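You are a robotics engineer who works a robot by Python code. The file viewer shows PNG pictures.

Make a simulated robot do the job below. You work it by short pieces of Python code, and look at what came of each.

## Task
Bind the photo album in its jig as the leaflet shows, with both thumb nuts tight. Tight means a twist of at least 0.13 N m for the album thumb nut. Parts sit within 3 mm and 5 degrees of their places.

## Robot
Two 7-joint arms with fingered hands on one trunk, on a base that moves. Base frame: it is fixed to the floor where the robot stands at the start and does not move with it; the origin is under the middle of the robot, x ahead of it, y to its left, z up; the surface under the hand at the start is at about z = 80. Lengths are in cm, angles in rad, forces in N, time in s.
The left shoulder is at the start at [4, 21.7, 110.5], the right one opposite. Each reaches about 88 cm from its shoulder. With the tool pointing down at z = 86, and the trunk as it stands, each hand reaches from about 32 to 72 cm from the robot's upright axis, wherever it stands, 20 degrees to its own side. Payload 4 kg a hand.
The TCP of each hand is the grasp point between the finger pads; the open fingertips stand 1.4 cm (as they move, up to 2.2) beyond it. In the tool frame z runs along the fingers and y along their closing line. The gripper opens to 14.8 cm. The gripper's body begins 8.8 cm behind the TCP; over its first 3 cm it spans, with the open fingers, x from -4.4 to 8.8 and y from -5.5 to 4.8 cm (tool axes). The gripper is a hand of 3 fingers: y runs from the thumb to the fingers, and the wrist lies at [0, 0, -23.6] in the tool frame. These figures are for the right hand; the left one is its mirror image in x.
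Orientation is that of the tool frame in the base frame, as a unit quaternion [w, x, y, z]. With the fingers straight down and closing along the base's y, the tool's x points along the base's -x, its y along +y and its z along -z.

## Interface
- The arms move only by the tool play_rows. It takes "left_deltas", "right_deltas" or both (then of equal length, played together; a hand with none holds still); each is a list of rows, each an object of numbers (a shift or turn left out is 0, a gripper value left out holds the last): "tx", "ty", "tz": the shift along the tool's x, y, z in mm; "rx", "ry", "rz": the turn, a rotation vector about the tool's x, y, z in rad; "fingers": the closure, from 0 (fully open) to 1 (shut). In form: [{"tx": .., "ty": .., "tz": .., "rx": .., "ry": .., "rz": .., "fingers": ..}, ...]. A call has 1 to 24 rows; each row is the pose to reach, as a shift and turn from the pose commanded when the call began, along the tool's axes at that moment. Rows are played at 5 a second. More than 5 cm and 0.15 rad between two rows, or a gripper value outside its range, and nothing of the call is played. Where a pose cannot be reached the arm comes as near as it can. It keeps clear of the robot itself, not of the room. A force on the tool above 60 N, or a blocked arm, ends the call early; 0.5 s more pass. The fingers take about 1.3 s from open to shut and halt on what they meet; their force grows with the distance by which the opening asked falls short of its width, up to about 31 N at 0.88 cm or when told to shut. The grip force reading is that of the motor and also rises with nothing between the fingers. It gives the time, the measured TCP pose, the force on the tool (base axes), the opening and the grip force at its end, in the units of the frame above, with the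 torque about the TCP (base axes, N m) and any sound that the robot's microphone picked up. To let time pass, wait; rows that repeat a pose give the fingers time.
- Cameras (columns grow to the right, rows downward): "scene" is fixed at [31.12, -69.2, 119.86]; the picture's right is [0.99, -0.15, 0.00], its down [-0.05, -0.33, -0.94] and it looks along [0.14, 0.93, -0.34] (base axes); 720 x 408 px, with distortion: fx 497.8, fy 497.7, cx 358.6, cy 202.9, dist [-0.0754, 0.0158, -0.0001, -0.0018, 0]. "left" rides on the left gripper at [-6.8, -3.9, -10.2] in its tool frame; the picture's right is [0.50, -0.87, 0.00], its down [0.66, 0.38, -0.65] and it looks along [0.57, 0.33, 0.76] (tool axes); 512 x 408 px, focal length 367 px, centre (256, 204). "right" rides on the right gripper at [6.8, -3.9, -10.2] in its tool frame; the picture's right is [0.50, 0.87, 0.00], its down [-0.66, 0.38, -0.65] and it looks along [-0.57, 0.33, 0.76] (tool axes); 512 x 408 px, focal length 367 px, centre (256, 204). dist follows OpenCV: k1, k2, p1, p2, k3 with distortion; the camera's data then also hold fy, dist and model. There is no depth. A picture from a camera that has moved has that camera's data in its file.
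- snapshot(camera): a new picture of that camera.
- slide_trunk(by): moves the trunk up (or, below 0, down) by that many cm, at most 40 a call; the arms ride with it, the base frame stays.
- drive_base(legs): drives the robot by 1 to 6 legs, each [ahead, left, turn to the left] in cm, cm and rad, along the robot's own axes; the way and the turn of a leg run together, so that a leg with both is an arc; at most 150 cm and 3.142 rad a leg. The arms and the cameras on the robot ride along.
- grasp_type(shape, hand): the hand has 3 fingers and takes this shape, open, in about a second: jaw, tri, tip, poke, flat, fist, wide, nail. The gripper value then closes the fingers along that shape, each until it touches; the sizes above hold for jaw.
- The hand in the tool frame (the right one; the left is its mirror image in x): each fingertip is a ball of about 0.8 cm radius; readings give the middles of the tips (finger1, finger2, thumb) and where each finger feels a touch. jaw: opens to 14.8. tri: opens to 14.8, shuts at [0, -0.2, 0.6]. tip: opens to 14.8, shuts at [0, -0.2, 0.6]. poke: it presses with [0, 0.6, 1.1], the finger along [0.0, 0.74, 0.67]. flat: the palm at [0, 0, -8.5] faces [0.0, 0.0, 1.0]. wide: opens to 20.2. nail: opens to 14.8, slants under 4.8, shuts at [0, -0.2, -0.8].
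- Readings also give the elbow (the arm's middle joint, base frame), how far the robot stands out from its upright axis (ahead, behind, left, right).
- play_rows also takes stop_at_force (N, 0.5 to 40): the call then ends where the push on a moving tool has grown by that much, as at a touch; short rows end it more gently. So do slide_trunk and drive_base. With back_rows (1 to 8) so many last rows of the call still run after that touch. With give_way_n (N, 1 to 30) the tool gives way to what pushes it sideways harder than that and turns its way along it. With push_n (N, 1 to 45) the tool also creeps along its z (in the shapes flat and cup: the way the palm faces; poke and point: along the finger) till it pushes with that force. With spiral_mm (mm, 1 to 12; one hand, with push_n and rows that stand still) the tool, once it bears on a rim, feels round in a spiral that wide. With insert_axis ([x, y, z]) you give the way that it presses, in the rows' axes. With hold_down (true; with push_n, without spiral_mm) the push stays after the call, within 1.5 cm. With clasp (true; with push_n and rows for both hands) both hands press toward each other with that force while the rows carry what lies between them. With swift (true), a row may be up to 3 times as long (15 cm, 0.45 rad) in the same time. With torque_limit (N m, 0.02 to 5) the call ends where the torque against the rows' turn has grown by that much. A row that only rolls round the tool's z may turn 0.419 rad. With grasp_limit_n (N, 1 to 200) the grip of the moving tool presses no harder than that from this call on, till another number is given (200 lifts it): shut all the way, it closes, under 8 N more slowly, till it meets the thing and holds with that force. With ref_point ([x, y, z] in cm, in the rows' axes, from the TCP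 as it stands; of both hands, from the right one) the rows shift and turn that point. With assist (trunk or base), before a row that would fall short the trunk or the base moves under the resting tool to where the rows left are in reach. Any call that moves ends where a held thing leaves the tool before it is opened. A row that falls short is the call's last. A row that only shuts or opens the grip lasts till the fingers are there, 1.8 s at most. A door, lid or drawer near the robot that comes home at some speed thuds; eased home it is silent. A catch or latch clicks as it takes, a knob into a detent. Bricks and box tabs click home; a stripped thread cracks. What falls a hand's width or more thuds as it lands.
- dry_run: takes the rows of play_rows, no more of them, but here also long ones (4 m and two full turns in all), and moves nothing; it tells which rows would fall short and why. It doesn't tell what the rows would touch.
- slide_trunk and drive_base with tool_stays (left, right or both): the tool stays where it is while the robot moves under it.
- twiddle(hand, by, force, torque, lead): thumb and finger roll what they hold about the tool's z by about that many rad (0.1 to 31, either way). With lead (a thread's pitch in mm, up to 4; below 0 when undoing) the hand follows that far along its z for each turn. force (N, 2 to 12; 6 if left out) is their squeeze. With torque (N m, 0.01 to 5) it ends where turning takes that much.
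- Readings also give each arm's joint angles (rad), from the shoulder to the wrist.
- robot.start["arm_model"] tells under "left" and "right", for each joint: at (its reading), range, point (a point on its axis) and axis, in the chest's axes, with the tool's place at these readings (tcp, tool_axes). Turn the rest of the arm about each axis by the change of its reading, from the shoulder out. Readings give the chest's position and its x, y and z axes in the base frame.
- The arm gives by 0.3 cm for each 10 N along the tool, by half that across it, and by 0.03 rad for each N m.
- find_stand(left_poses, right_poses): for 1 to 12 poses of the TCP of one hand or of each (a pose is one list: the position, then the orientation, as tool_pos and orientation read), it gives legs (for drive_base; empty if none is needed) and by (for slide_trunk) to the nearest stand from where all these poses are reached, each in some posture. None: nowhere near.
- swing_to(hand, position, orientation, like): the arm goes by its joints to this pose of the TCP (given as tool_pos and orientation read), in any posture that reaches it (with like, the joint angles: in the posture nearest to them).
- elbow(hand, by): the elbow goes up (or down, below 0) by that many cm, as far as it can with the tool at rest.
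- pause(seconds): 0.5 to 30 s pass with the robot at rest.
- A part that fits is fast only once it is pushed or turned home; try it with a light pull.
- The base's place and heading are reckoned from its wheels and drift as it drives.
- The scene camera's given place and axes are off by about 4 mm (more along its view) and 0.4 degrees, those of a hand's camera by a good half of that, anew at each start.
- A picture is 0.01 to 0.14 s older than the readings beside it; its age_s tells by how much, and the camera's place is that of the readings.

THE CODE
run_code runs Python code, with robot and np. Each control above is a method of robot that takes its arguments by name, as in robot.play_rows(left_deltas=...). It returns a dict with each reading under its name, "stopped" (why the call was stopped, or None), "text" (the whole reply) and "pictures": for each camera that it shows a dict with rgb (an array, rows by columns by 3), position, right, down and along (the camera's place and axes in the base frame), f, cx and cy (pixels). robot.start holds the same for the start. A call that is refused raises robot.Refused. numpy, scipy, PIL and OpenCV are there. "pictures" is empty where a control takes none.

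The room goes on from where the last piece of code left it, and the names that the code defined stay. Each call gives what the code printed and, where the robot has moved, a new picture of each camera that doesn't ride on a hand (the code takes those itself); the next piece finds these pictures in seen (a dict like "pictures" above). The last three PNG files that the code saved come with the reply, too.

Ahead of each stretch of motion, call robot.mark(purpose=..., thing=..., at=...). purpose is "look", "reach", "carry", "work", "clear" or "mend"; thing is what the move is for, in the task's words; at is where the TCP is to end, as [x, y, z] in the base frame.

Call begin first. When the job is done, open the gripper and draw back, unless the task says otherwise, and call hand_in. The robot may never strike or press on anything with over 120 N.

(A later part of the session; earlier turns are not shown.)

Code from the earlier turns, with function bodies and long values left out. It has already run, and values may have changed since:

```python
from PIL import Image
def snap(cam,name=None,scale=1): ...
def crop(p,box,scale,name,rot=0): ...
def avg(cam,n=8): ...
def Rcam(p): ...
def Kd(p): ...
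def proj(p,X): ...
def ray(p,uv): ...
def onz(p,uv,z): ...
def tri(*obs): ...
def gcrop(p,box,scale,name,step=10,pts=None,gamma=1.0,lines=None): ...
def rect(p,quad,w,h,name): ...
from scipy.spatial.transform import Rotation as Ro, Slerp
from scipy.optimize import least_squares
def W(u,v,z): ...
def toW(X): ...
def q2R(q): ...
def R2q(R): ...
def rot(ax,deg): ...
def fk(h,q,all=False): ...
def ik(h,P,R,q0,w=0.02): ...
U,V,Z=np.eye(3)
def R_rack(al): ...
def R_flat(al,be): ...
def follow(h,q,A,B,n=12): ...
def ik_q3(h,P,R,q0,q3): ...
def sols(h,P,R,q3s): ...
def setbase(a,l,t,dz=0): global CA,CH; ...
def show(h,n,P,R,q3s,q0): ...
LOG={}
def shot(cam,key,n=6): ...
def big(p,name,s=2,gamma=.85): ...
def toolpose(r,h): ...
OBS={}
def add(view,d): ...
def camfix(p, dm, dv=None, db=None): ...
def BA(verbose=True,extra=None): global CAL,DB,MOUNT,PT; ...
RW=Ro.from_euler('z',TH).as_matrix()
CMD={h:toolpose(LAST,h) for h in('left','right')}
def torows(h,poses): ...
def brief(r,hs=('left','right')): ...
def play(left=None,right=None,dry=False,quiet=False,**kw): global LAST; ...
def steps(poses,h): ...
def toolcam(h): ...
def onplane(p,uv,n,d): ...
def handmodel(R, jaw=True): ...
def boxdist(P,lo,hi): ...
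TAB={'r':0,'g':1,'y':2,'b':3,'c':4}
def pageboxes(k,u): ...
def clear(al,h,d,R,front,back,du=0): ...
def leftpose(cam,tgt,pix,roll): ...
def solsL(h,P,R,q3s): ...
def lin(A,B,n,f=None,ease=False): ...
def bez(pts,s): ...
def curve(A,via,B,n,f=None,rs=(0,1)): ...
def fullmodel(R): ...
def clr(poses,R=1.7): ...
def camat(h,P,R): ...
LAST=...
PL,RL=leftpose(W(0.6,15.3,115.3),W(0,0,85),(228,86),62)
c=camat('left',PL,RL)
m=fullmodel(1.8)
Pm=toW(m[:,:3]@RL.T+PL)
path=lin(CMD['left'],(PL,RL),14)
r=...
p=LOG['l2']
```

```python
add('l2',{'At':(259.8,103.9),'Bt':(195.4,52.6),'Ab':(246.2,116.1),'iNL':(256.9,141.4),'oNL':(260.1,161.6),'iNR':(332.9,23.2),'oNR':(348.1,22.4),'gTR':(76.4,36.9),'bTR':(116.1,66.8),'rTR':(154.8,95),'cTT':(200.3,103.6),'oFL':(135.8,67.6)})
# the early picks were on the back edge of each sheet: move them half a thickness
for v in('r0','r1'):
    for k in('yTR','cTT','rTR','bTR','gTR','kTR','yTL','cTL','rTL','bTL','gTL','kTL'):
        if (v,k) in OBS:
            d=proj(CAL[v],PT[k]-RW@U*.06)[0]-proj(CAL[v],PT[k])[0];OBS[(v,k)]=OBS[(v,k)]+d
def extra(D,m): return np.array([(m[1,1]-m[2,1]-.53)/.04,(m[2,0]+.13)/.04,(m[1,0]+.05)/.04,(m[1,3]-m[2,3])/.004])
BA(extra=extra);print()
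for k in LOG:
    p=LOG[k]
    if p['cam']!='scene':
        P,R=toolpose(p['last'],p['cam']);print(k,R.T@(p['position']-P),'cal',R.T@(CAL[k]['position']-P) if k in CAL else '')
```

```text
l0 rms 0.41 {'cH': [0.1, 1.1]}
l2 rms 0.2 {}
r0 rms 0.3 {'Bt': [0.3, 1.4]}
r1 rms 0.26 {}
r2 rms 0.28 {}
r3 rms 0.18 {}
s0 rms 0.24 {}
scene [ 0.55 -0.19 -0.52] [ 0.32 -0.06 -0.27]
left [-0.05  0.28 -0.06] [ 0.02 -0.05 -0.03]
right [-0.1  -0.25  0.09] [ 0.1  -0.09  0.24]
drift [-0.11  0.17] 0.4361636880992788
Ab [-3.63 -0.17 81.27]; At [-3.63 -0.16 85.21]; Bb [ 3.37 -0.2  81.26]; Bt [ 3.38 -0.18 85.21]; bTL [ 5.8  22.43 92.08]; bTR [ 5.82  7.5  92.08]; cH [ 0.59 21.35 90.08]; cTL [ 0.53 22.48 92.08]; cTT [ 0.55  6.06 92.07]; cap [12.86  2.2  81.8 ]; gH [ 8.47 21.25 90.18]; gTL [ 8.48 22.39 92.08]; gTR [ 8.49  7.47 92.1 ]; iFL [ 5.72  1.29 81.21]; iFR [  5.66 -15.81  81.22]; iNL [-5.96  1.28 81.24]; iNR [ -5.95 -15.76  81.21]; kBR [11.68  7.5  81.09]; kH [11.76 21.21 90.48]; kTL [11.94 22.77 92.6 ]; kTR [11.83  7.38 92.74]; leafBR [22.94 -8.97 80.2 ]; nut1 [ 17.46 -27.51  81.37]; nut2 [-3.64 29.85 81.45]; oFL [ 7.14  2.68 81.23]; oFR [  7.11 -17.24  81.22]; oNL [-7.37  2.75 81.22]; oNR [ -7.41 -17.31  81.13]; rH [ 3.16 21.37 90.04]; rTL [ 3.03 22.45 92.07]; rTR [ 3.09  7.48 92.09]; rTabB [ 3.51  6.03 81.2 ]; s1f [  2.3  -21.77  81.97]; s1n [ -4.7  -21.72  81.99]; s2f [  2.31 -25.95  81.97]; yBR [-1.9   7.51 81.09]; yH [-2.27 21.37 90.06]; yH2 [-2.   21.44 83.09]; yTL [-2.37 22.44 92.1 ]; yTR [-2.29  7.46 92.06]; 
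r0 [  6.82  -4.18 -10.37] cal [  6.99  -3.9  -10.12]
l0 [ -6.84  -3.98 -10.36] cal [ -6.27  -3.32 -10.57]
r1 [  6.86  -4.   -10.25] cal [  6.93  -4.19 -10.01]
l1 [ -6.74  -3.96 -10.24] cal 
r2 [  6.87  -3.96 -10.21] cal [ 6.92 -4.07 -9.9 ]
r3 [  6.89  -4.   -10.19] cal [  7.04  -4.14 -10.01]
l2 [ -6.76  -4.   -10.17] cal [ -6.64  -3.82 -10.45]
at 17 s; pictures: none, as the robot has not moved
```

```python
def meancam(h):
    T=[];Rs=[]
    for k,p in LOG.items():
        if p['cam']==h and k not in('r0','l0'):
            P,R=toolpose(p['last'],h);T.append(R.T@(p['position']-P));Rs.append(Rcam(p)@R)
    Rm=Ro.from_matrix(Rs).mean().as_matrix()
    return camfix({'position':np.mean(T,0),'right':Rm[0],'down':Rm[1],'along':Rm[2],'f':366.8,'cx':256.,'cy':204.},MOUNT[h])
TC={h:meancam(h) for h in('left','right')}
def tool_from_cam(c,h='right'):
    R=Rcam(c).T@Rcam(TC[h]);return c['position']-R@TC[h]['position'],R
Pa,Ra=tool_from_cam(CAL['r3'])
print('actual',toW(Pa),'read',toW(LAST['right_tool_pos']),'cmd',toW(CMD['right'][0]),np.degrees(RW.T@Ro.from_matrix(Ra@CMD['right'][1].T).as_rotvec()))
print(proj(TC['right'],LAST['right_fingertips']))
tips=np.array(LAST['right_fingertips'])@Ra.T+Pa
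print(toW(tips),proj(CAL['l2'],tips))
th=np.linspace(0,6.3,30)
circ=[[proj(CAL['l2'],t)[0]+.8*366.8/((t-CAL['l2']['position'])@CAL['l2']['along'])*np.array([np.cos(a),np.sin(a)]) for a in th] for t in tips]
gcrop(LOG['l2'],(130,20,240,120),8,'a.png',gamma=.7,lines=circ)
```

```text
actual [ 3.49  2.97 89.89] read [ 3.47  2.93 89.81] cmd [ 3.62  3.17 89.73] [-0.09  0.04 -0.01]
[[299.37 163.03]
 [258.61 213.45]
 [220.76 165.64]]
[[ 4.29  3.91 91.08]
 [ 4.23  3.22 88.43]
 [ 1.95  3.53 89.71]] [[168.34  48.59]
 [169.73  58.75]
 [196.28  75.03]]
at 17 s; pictures: a.png
```

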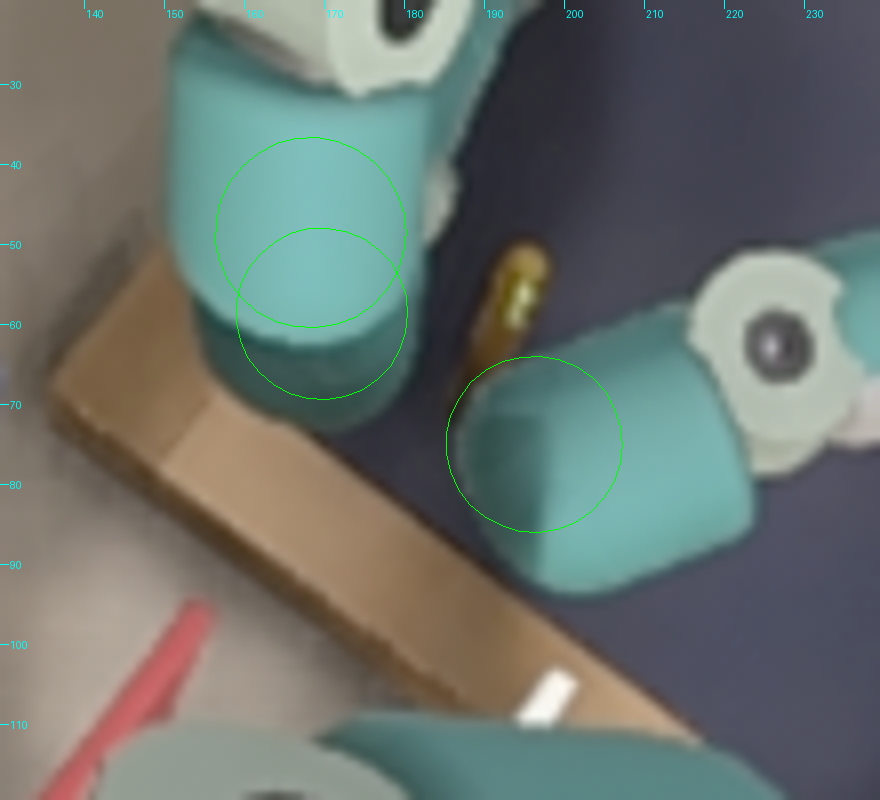

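```python
c=CAL['l2']
for uv in[(186.5,75),(188,83),(191,89),(196,92.7),(201,93.5),(207,92.3),(214,89.7),(223,86),(227,78.5),(236,75.5),(188,70),(195,65),(215,57.5)]:
    X=onz(c,uv,89.8+max(0,uv[0]-200)*.012);print(uv,toW(X),Ra.T@(X-Pa))
print()
for uv in[(150.5,35),(150.5,48),(153,56),(159,60.5),(167,62),(175,60.5),(180,55),(182,45)]:
    X=onz(c,uv,91.4);print(uv,toW(X),Ra.T@(X-Pa))
print()
for uv in[(154,62),(158,69),(170,73),(178,69),(181.5,60)]:
    X=onz(c,uv,88.2);print(uv,toW(X),Ra.T@(X-Pa))
```

```text
(186.5, 75) [ 2.48  4.04 89.8 ] [ 0.18 -1.01  1.06]
(188, 83) [ 2.08  4.46 89.8 ] [ 0.28 -1.41  1.47]
(191, 89) [ 1.67  4.69 89.8 ] [ 0.33 -1.82  1.69]
(196, 92.7) [ 1.25  4.68 89.8 ] [ 0.33 -2.25  1.68]
(201, 93.5) [ 0.93  4.5  89.81] [ 0.3  -2.56  1.5 ]
(207, 92.3) [ 0.64  4.17 89.88] [ 0.29 -2.85  1.16]
(214, 89.7) [ 0.35  3.71 89.97] [ 0.25 -3.15  0.69]
(223, 86) [-0.02  3.08 90.08] [ 0.21 -3.52  0.06]
(227, 78.5) [ 0.05  2.43 90.12] [ 0.1  -3.44 -0.58]
(236, 75.5) [-0.35  1.84 90.23] [ 0.06 -3.84 -1.18]
(188, 70) [ 2.6   3.66 89.8 ] [ 0.08 -0.89  0.7 ]
(195, 65) [ 2.43  3.02 89.8 ] [-0.07 -1.07  0.07]
(215, 57.5) [ 1.61  1.64 89.98] [-0.24 -1.89 -1.31]

(150.5, 35) [ 5.6   4.08 91.4 ] [1.74 2.1  0.71]
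(150.5, 48) [ 5.11  4.81 91.4 ] [1.92 1.62 1.42]
(153, 56) [ 4.7   5.15 91.4 ] [2.   1.2  1.74]
(159, 60.5) [ 4.25  5.14 91.4 ] [2.   0.75 1.74]
(167, 62) [ 3.8   4.88 91.4 ] [1.93 0.31 1.48]
(175, 60.5) [ 3.47  4.44 91.4 ] [ 1.82 -0.03  1.06]
(180, 55) [ 3.43  3.9  91.4 ] [ 1.69 -0.07  0.54]
(182, 45) [ 3.71  3.23 91.4 ] [ 1.53  0.21 -0.11]

(154, 62) [ 4.99  4.1  88.2 ] [-1.36  1.49  1.5 ]
(158, 69) [ 4.48  4.35 88.2 ] [-1.3   0.98  1.75]
(170, 73) [ 3.65  4.02 88.2 ] [-1.38  0.15  1.43]
(178, 69) [ 3.37  3.36 88.2 ] [-1.54 -0.13  0.79]
(181.5, 60) [ 3.55  2.6  88.2 ] [-1.73  0.06  0.06]
at 17 s; pictures: none, as the robot has not moved
```

```python
OFF=Pa-CMD['right'][0]
Rg=R_rack(14);zt=Rg[:,2]
Mg=W(3.80,7.49+.62,88.25);Pg=Mg-.6*zt-OFF
mid=Pg-1.6*zt-RW@U*.16
path=lin(CMD['right'],(mid,Rg),4,.91)+lin((mid,Rg),(Pg,Rg),5,.91)
robot.mark(purpose='reach',thing='red page',at=[float(x) for x in Pg+OFF])
r=play(right=path,stop_at_force=3)
a=shot('right','r4');b=shot('left','l3');big(a,'a.png');gcrop(b,(40,0,300,180),5,'b.png',gamma=.7)
```

```text
t 19.5 stopped None
right W [ 3.8   7.47 88.2 ] err [-0.12 -0.26 -0.04] [-0.07  0.1  -0.03] F [-0.57 -0.76  1.3 ] T [ 0.    0.01 -0.01] w 1.19 gf 0.0
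   q [1.031, 0.513, -1.3, 1.733, -1.244, 0.613, -2.716] elbow [-11.06 -39.55  94.19] tips [[1.29, 0.71, 0.58], [-1.23, 0.71, 0.6], [0.0, -1.43, 0.63]]
   > right joints allow a turn about the tool's z of: [6.283, -0.349]
at 19 s; pictures: scene, a.png, b.png
```

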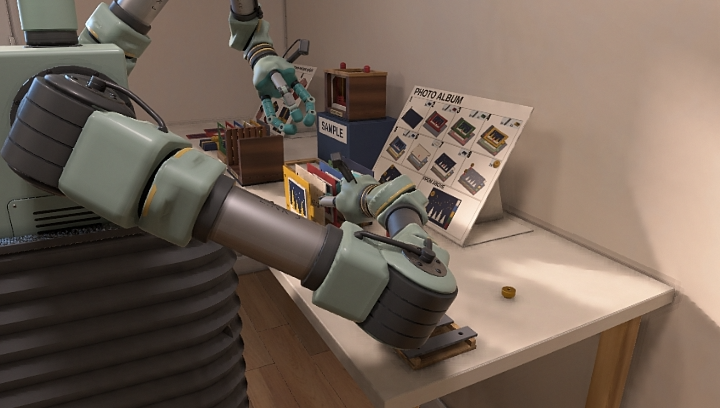

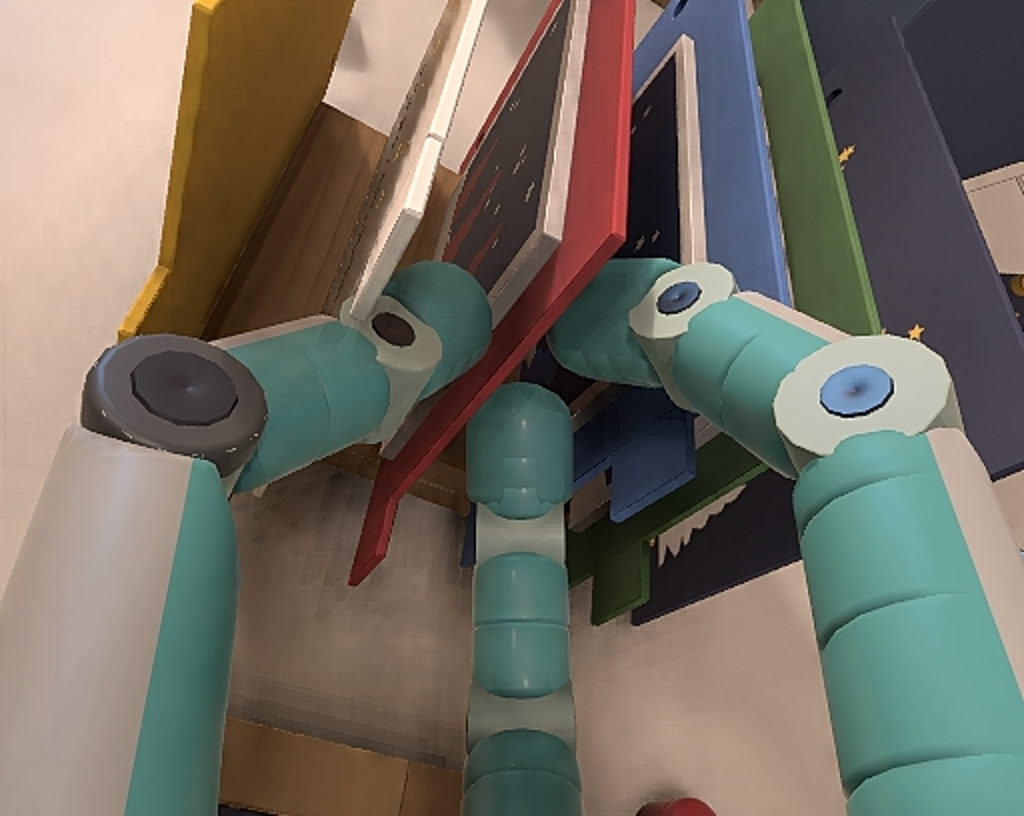

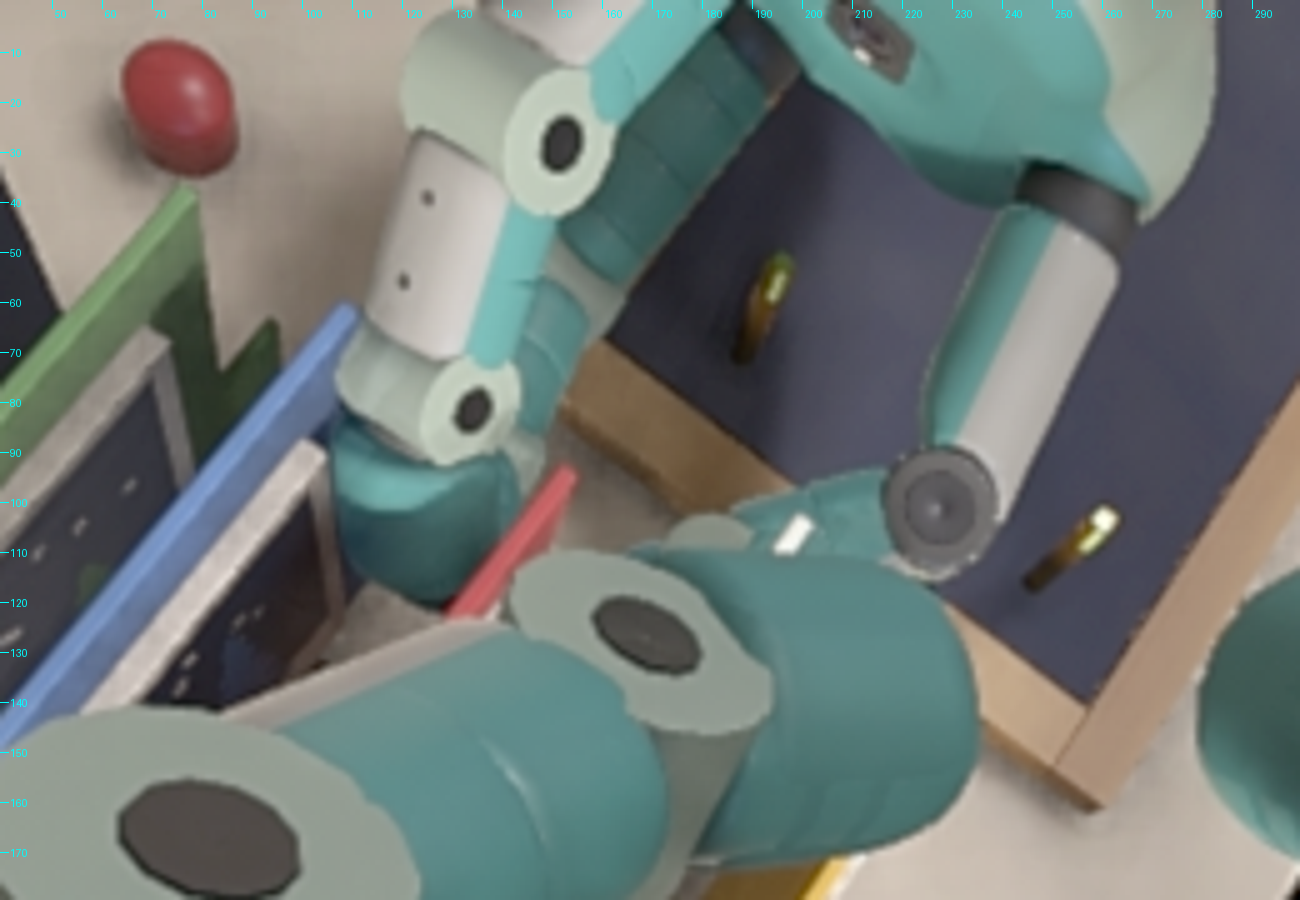

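```python
def hold(h,n,f=None): return [(CMD[h][0],CMD[h][1],f)]*n
r=play(right=hold('right',2,1.0))
a=shot('right','r5');b=shot('left','l4');big(a,'a.png');gcrop(b,(40,0,300,180),5,'b.png',gamma=.7)
```

```text
t 20.7 stopped None
right W [ 3.81  7.48 88.2 ] err [-0.12 -0.25 -0.04] [-0.07  0.1  -0.03] F [0.03 0.41 0.  ] T [-0.01  0.   -0.02] w 0.5 gf 31.1
   q [1.031, 0.513, -1.3, 1.733, -1.244, 0.611, -2.716] elbow [-11.06 -39.55  94.19] tips [[0.45, 0.4, 0.39], [-0.52, 0.38, 0.39], [-0.06, -0.78, 0.42]]
   > left_mean force: [-0.02, -0.17, 0.17]
   > right_mean force: [-0.09, 0.16, 0.1]
   > right_touch: [-, -, [0.04, -0.34, 0.52]]
   > right joints allow a turn about the tool's z of: [6.283, -0.349]
at 21 s; pictures: scene, a.png, b.png
```

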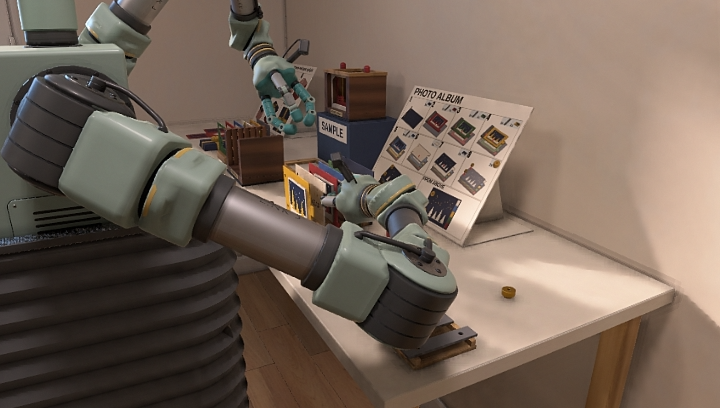

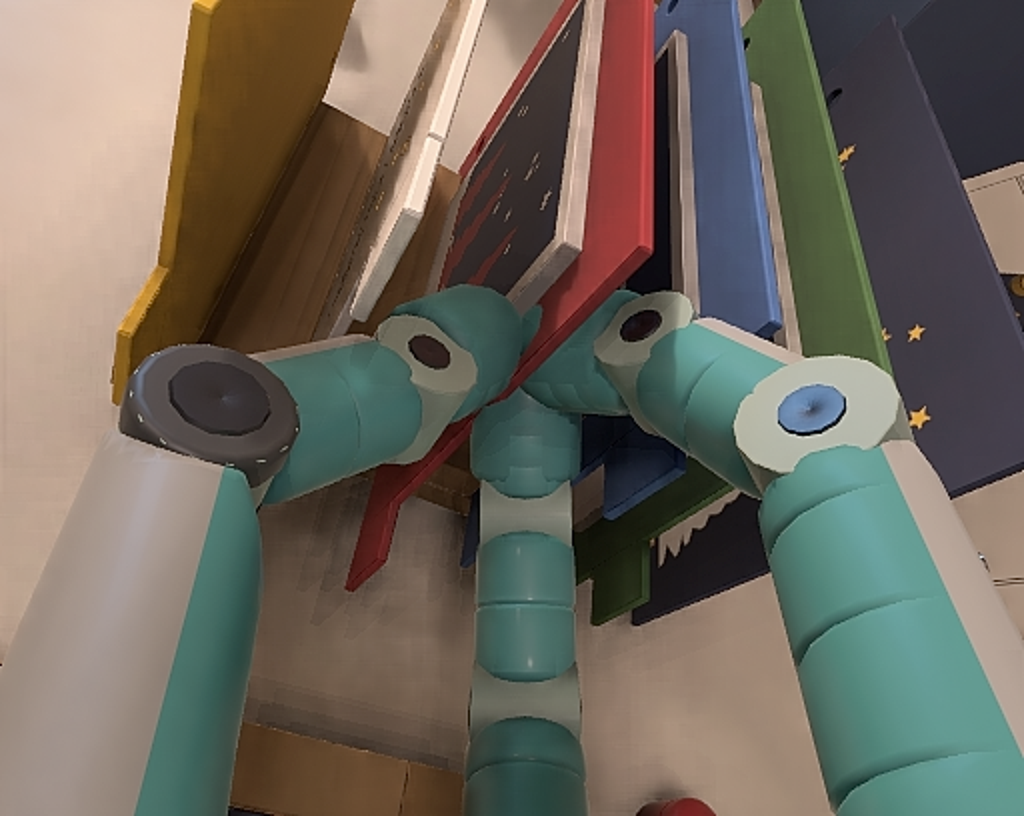

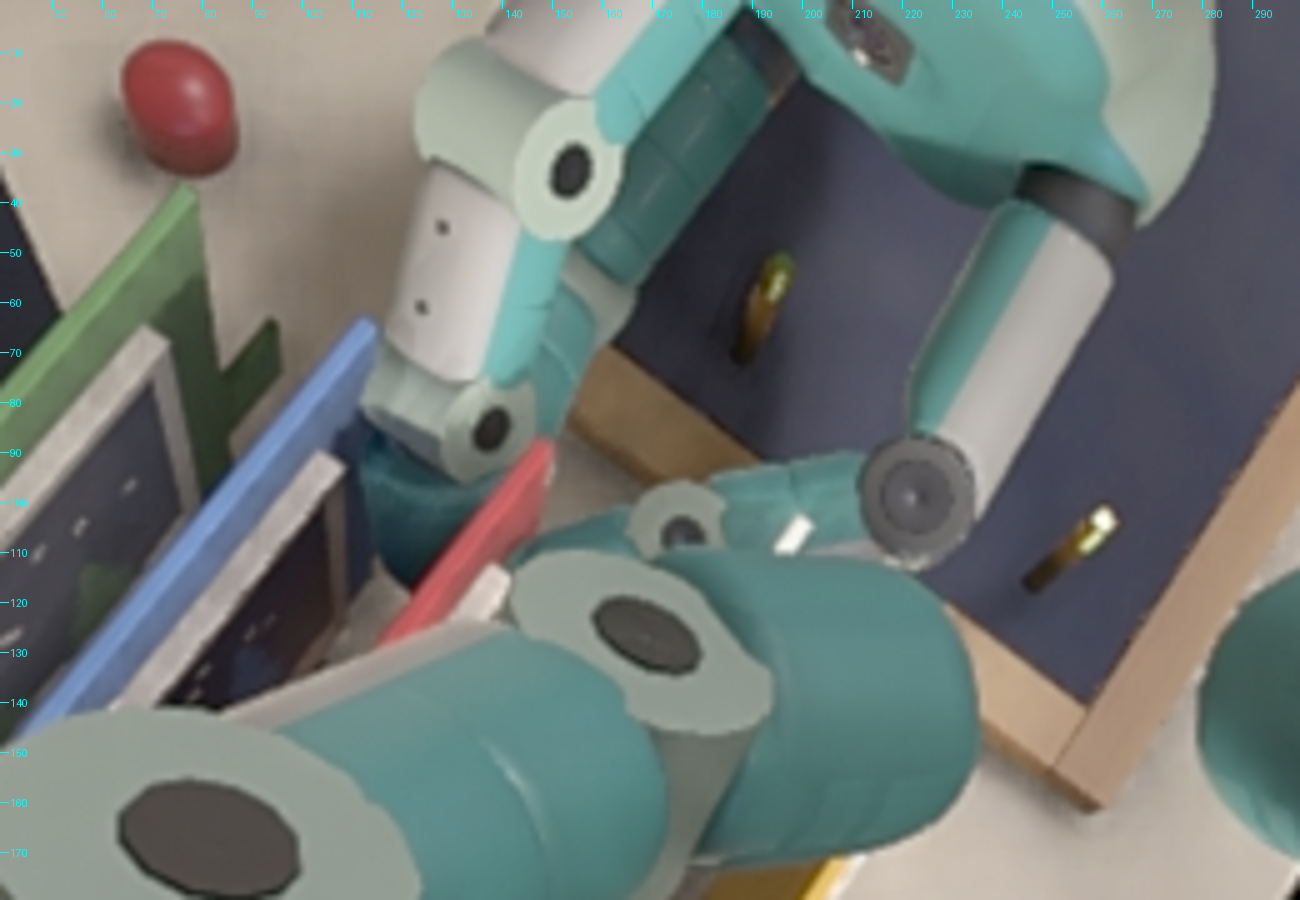

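```python
P0,R0=CMD['right']
robot.mark(purpose='carry',thing='red page',at=[float(x) for x in W(1.5,-13,87)])
path=lin((P0,R0),(P0+RW@np.array([-.1,-2.4,1.0]),R0),4)
r=play(right=path,stop_at_force=6)
a=shot('right','r6');big(a,'a.png')
d=np.abs(a['f32']-LOG['r5']['f32']);Image.fromarray(np.clip(d*3,0,255).astype(np.uint8)).resize((1024,816)).save('b.png')
```

```text
t 22.4 stopped None
right W [ 3.68  5.   89.26] err [-0.14 -0.33  0.02] [-0.02  0.03 -0.09] F [0.63 0.31 0.2 ] T [ 0.01 -0.04  0.02] w 0.49 gf 31.2
   q [1.031, 0.572, -1.272, 1.772, -1.225, 0.648, -2.733] elbow [-11.5  -41.46  94.45] tips [[0.45, 0.4, 0.39], [-0.52, 0.38, 0.39], [-0.06, -0.78, 0.42]]
   > right_touch: [-, -, [-0.01, -0.44, 0.55]]
   > right joints allow a turn about the tool's z of: [6.283, -0.175]
at 22 s; pictures: scene, a.png, b.png
```

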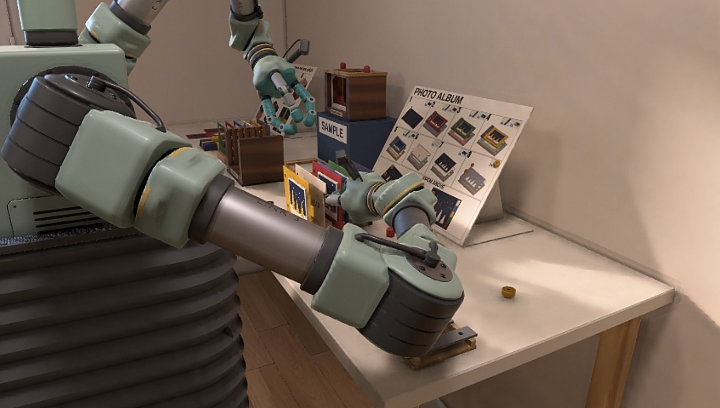

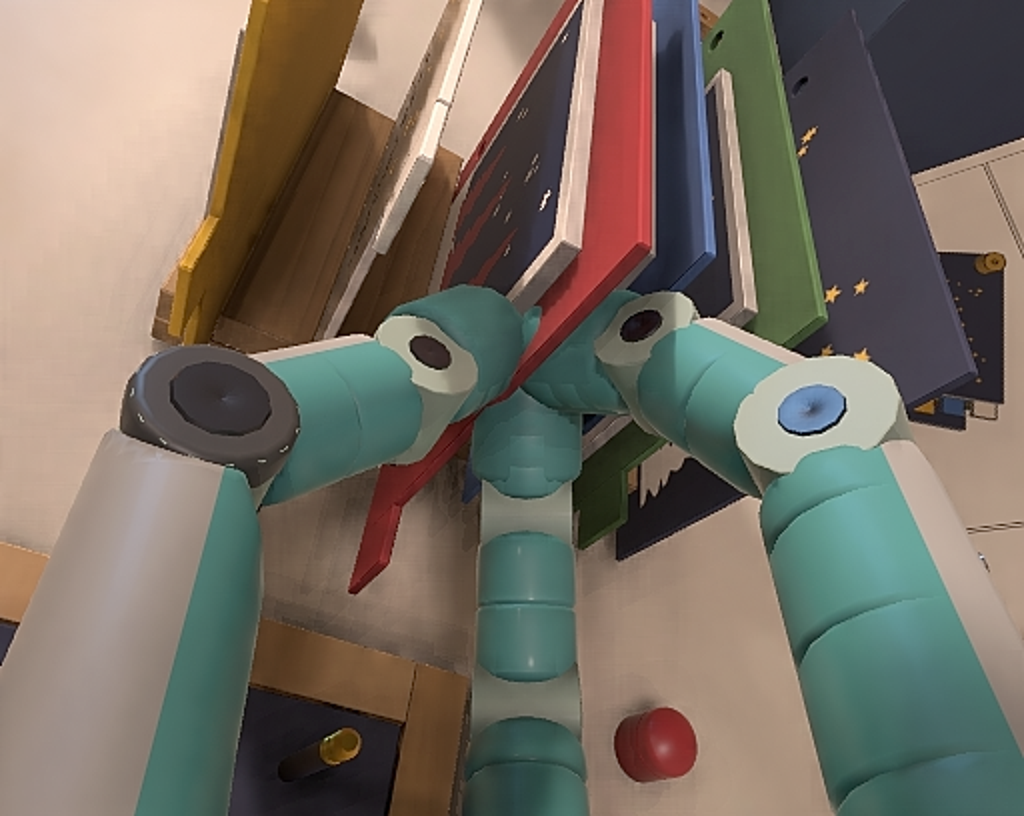

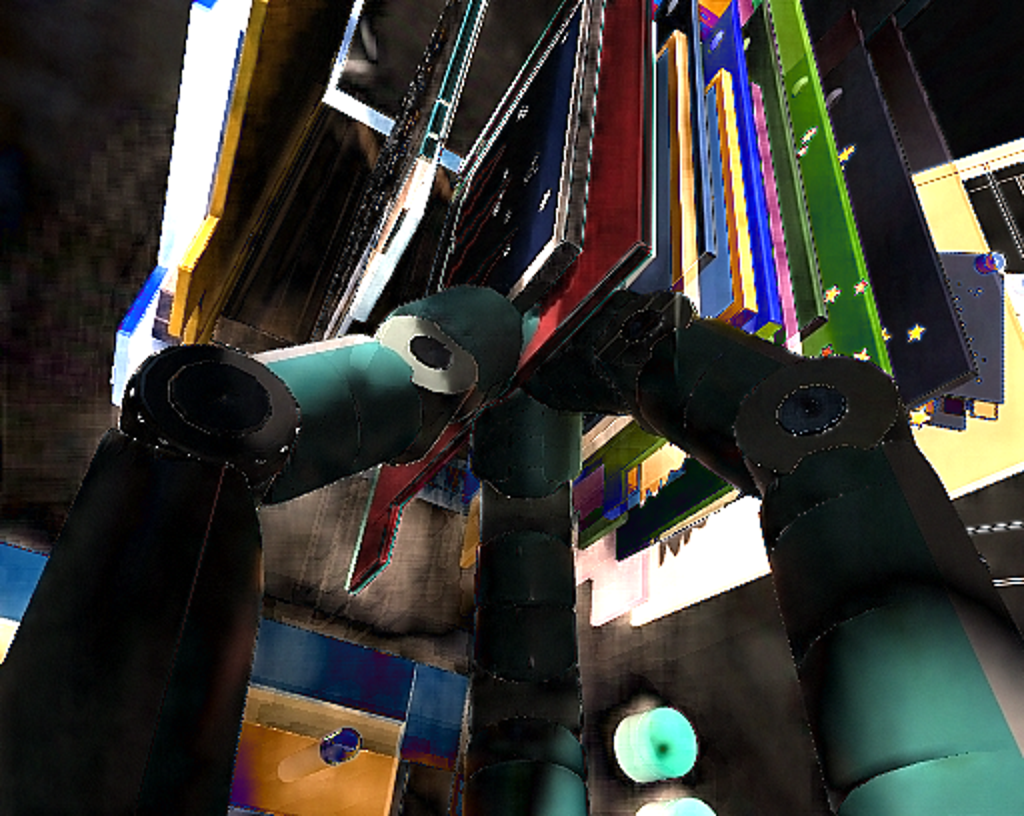

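```python
gcrop(LOG['r6'],(205,0,345,170),7,'a.png',gamma=.7)
gcrop(LOG['r6'],(160,190,270,310),8,'b.png',gamma=.6)
gcrop(LOG['r1'],(285,75,465,225),7,'c.png',gamma=.8)
```

```text
at 22 s; pictures: a.png, b.png, c.png
```

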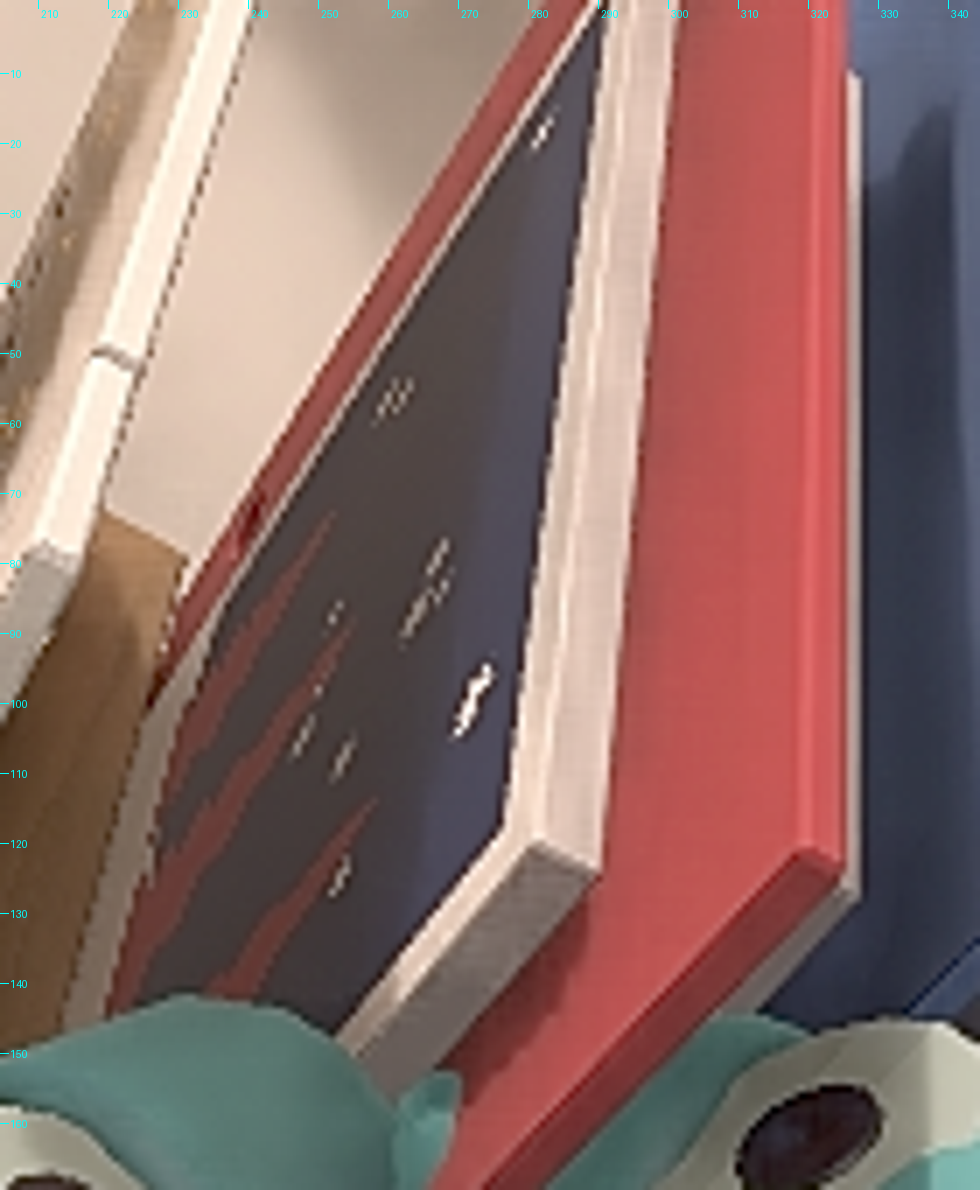

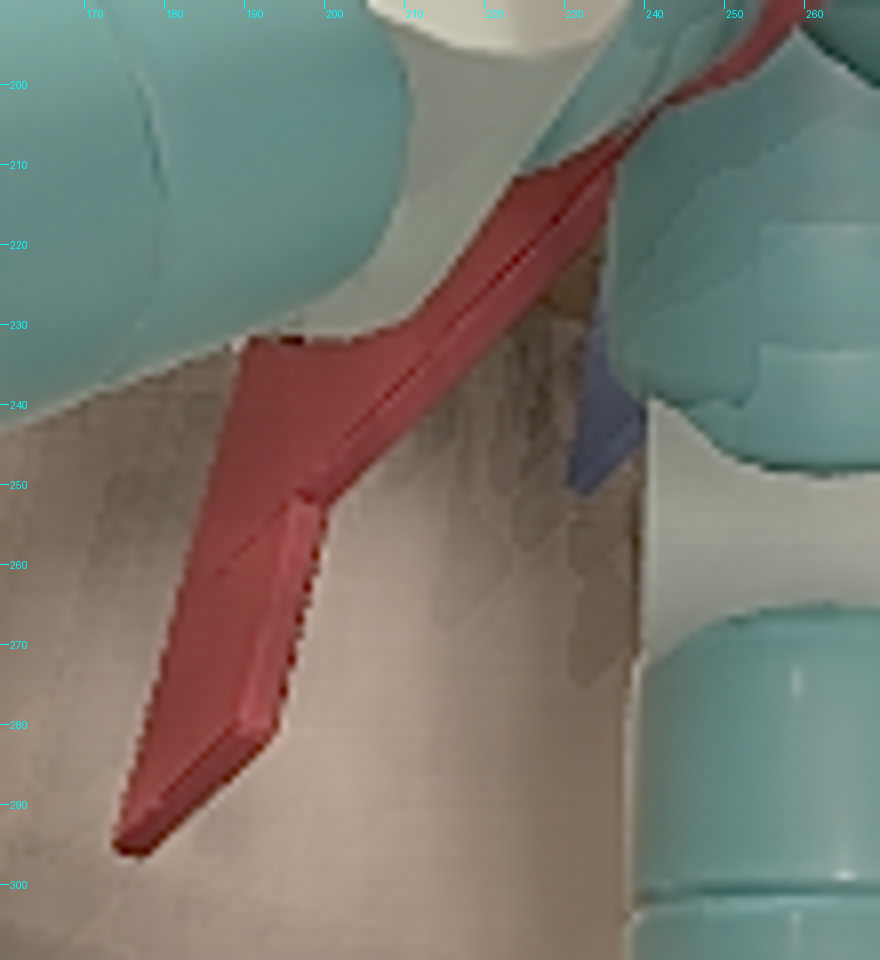

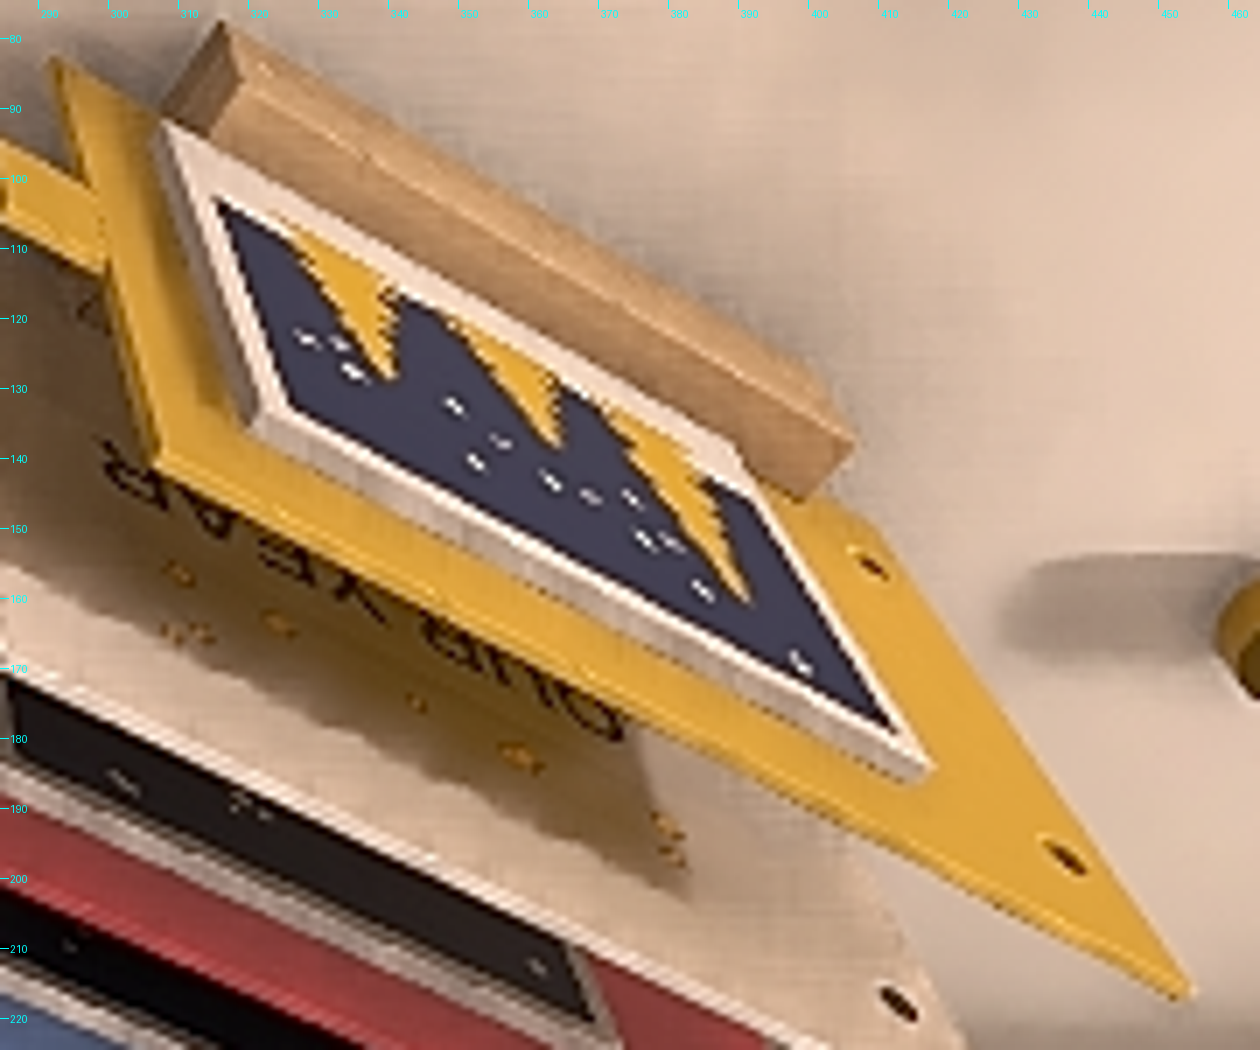

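```python
def T6(x,T0):  # perturb pose (P,R)
    return (T0[0]+x[:3],Ro.from_rotvec(x[3:6]).as_matrix()@T0[1])
def app(T,X): return np.array(X,float)@T[1].T+T[0]
def mul(A,B): return (A[0]+A[1]@B[0],A[1]@B[1])
def inv(A): return (-A[1].T@A[0],A[1].T)
RPAGE=RW@np.c_[V,Z,U]
def fy(x):
    T=T6(x,(W(-1.9,7.5,81.1),RPAGE));a0,a1,b0,b1,ha=x[6:11]
    X=[(0,11,-.1),(0,0,-.1),(15,11,-.1),(ha,9,-.05),(ha,2,-.05),(a0,b1,-.45),(a1,b1,-.45),(a0,b0,-.45),(a1,b0,-.45)]
    uv=[(307.4,139.9),(293.4,82.6),(455.2,216.4),(436.6,196.9),(409.1,155.2),(321.9,133.5),(418.1,183.9),(308.1,91.4),(388.8,137.4)]
    return np.r_[(proj(CAL['r1'],app(T,X))-uv).ravel(),x[:3]/.3]
s=least_squares(fy,np.r_[np.zeros(6),1.3,11.5,1.5,9.5,13.9]);print(s.x,np.abs(s.fun).max())
def fitpage(obs,T0,prior=(.3,.05),lines=(),rep=True):
    # obs: (camera, model point, uv); lines: (camera, model p, model q, uv on that edge)
    def f(x):
        c=app(T0,[0,7,0]);R=Ro.from_rotvec(x[3:]).as_matrix();T=(c+R@(T0[0]-c)+x[:3],R@T0[1])
        e=[proj(cm,app(T,X))[0]-np.array(uv) for cm,X,uv in obs]
        for cm,p_,q_,uv in lines:
            a,b=proj(cm,app(T,[p_,q_]));d=(b-a)/np.linalg.norm(b-a);w=np.array(uv)-a;e.append([d[0]*w[1]-d[1]*w[0]])
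        f.T=T;f.e=e
        return np.r_[np.concatenate(e)/.4,x[:3]/prior[0],x[3:]/prior[1]]
    s=least_squares(f,np.zeros(6));f(s.x)
    if rep:print('res',[np.round(e,1).tolist() for e in f.e])
    return f.T
Rt=R_rack(14);T0=mul(inv((W(3.8,7.5,88.3),Rt)),(W(3.5,7.5,81.1),RPAGE))
tcR=TC['right']
obs=[(tcR,(0,11,-.1),(319.5,120.4)),(tcR,(0,11,.1),(324.9,123.2)),(tcR,(13.9,2,-.1),(239.9,74.8)),(tcR,(-1.5,0,-.1),(173.5,295.4)),(tcR,(-1.5,2.2,-.1),(189.5,279)),(tcR,(0,2.2,-.1),(196.1,251))]
lines=[(tcR,(15,0,-.1),(15,11,-.1),(281.4,-.5)),(tcR,(15,0,-.1),(15,11,-.1),(230.9,83.8)),(tcR,(0,11,-.1),(15,11,-.1),(320.1,-.5))]
TP=fitpage(obs,T0,lines=lines)
print(TP[0],np.degrees(Ro.from_matrix(TP[1]@T0[1].T).as_rotvec()),'tips in page frame',app(inv(TP),LAST['right_fingertips']))
for uv,c_ in(((281.1,119.5),-.45),((290.4,124.4),-.1)):
    print(app(inv(TP),onplane(tcR,uv,TP[1][:,2],TP[0]@TP[1][:,2]+c_)))
```

```text
[ 0.05  0.08 -0.12  0.01 -0.03  0.    1.29 11.1   1.38  9.43 13.93] 0.4972193794650366
res [[-0.6, -0.3], [-0.1, 0.3], [-0.6, -0.1], [-0.8, 0.7], [0.3, 1.0], [1.2, -1.7], [-0.4], [0.3], [-0.5]]
[-7.08 -0.26  1.58] [-0.09 -0.83  0.62] tips in page frame [[ 0.56  7.61  0.58]
 [ 0.34  6.66  0.57]
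 [ 0.47  7.09 -0.59]]
[ 1.34  9.46 -0.45]
[ 1.33  9.48 -0.1 ]
at 22 s; pictures: none, as the robot has not moved
```

```python
from scipy.interpolate import PchipInterpolator
ZT=85.21;POSTS=[toW(PT['At']),toW(PT['Bt'])];PM=(POSTS[0]+POSTS[1])/2;PYAW=np.degrees(np.arctan2(*(POSTS[1]-POSTS[0])[1::-1]))
print(PM,PYAW)
RACK={'y':(-1.9,-2.3),'c':(.9,.55),'r':(3.5,3.1),'b':(6.2,5.85),'g':(8.9,8.5),'k':(11.65,11.85)}
def flatpage(z,be,du=0,dv=0,yaw=0,ha=13.9,hb=5.5):
    R=RW@rot(Z,PYAW+yaw)@rot(U,-be)@np.c_[V,U,-Z]
    return (W(PM[0]+du,PM[1]+dv,z)-R@np.array([ha,hb,0]),R)
def keypath(keys):
    # keys: (row, P, R)
    t=[k[0] for k in keys];f=PchipInterpolator(t,np.array([k[1] for k in keys]));sl=Slerp(t,Ro.from_matrix([k[2] for k in keys]))
    return [(f(i),sl(i).as_matrix(),None) for i in range(1,t[-1]+1)]
def dense(poses,h='right',n=4):
    pp=[CMD[h]]+list(poses);return [x for a,b in zip(pp,pp[1:]) for x in lin(a,b,n)]
def pagepts(k):
    g=[(a,b,0) for a in np.linspace(0,15,31) for b in np.linspace(0,11,23)]
    if k in TAB:g+=[(a,b,0) for a in(-1.5,-1,-.5) for b in np.linspace(0,2.2,5)+2.2*TAB[k]]
    return np.array(g)
def pageclr(poses,TP,k,others):
    g=pagepts(k);out=[]
    for p in poses:
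        P=toW(app(mul((p[0]+OFF,p[1]),TP),g))
        dp=min(boxdist(P,np.array([c[0]-.25,c[1]-.25,80]),np.array([c[0]+.25,c[1]+.25,ZT])).min() for c in POSTS)
        dn=min([boxdist(P,np.array([min(RACK[o])-.4,6.,81]),np.array([max(RACK[o])+.1,22.6,92.7])).min() for o in others]+[9])
        dj=boxdist(P,np.array([-7.4,-17.3,80]),np.array([7.2,2.75,81.25])).min()
        out.append((dp,dn,dj,P[:,2].max()))
    return np.array(out)
def carrypath(TP,zh=86.6,be=9):
    P0,R0=CMD['right'];d=lambda *a:P0+RW@np.array(a,float)
    Pe,Re=mul(flatpage(zh,be),inv(TP));Pe=Pe-OFF
    Pw=toW(P0);far=toW(app(mul((P0+OFF,R0),TP),[15,5,0]))[1];dv=5.0-far
    bot=toW(app(mul((P0+OFF,R0),TP),[0,0,0]))[2];dz=87.2-bot
    Rm=Slerp([0,1],Ro.from_matrix([R0,Re]))(.54).as_matrix()
    Pm=W((Pw[0]+toW(Pe)[0])/2,toW(Pe)[1]+.6,Pw[2]+dz-.8)
    return keypath([(0,P0,R0),(1,d(0,-.6,dz*.3),R0),(2,d(0,-1.4,dz*.66),R0),(3,d(0,-2.8,dz*.93),R0),(4,d(0,-5.2,dz),R0),(8,d(0,dv,dz),R0),(15,Pm,Rm),(21,Pe,Re)])
path=carrypath(TP);print(steps(path,'right'))
dd=dense(path);c=pageclr(dd,TP,'r','cb');print(c.min(0),c.max(0));print(clr([(p[0]+OFF,p[1]) for p in dd],1.0).min(0),clr([(path[-1][0]+OFF,path[-1][1])],1.0))
r=play(right=path,dry=True)
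```

```text
[-0.13 -0.17 85.21] -0.16000978280823933
(np.float64(2.960776192094171), 0.12078699429315498)
[ 1.34  1.75  1.41 89.01] [ 3.72  5.09  6.57 98.2 ]
[1.97 4.4  3.93 5.49] [[12.17  4.4   3.93  5.49]]
every row is in reach
right fingertips at the last pose, as now bent (base frame): [[46.7, 3.9, 88.1], [45.8, 3.4, 88.1], [46.2, 3.8, 89.3]]
at 22 s; pictures: scene
```

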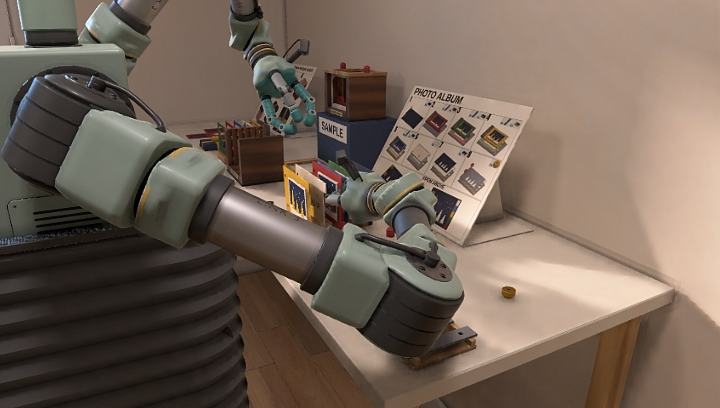

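```python
path=carrypath(TP,87.2)
r=play(right=path)
a=shot('right','r7');b=shot('left','l5',10);big(a,'a.png');gcrop(b,(140,0,360,160),6,'b.png',gamma=.7)
```

```text
t 27.8 stopped None
right W [  1.52 -13.82  89.16] err [-0.2  -0.16  0.14] [-0.11 -0.07 -0.07] F [-1.14  0.07 -0.3 ] T [-0.01 -0.05  0.05] w 0.47 gf 31.1
   q [1.047, 0.881, -1.306, 1.539, -0.806, 1.356, -2.035] elbow [-17.26 -50.35  98.34] tips [[0.46, 0.49, 0.35], [-0.52, 0.38, 0.39], [-0.06, -0.78, 0.42]]
   > right_touch: [-, -, [-0.05, -0.3, 0.55]]
   > right joints allow a turn about the tool's z of: [5.76, -1.047]
at 28 s; pictures: scene, a.png, b.png
```

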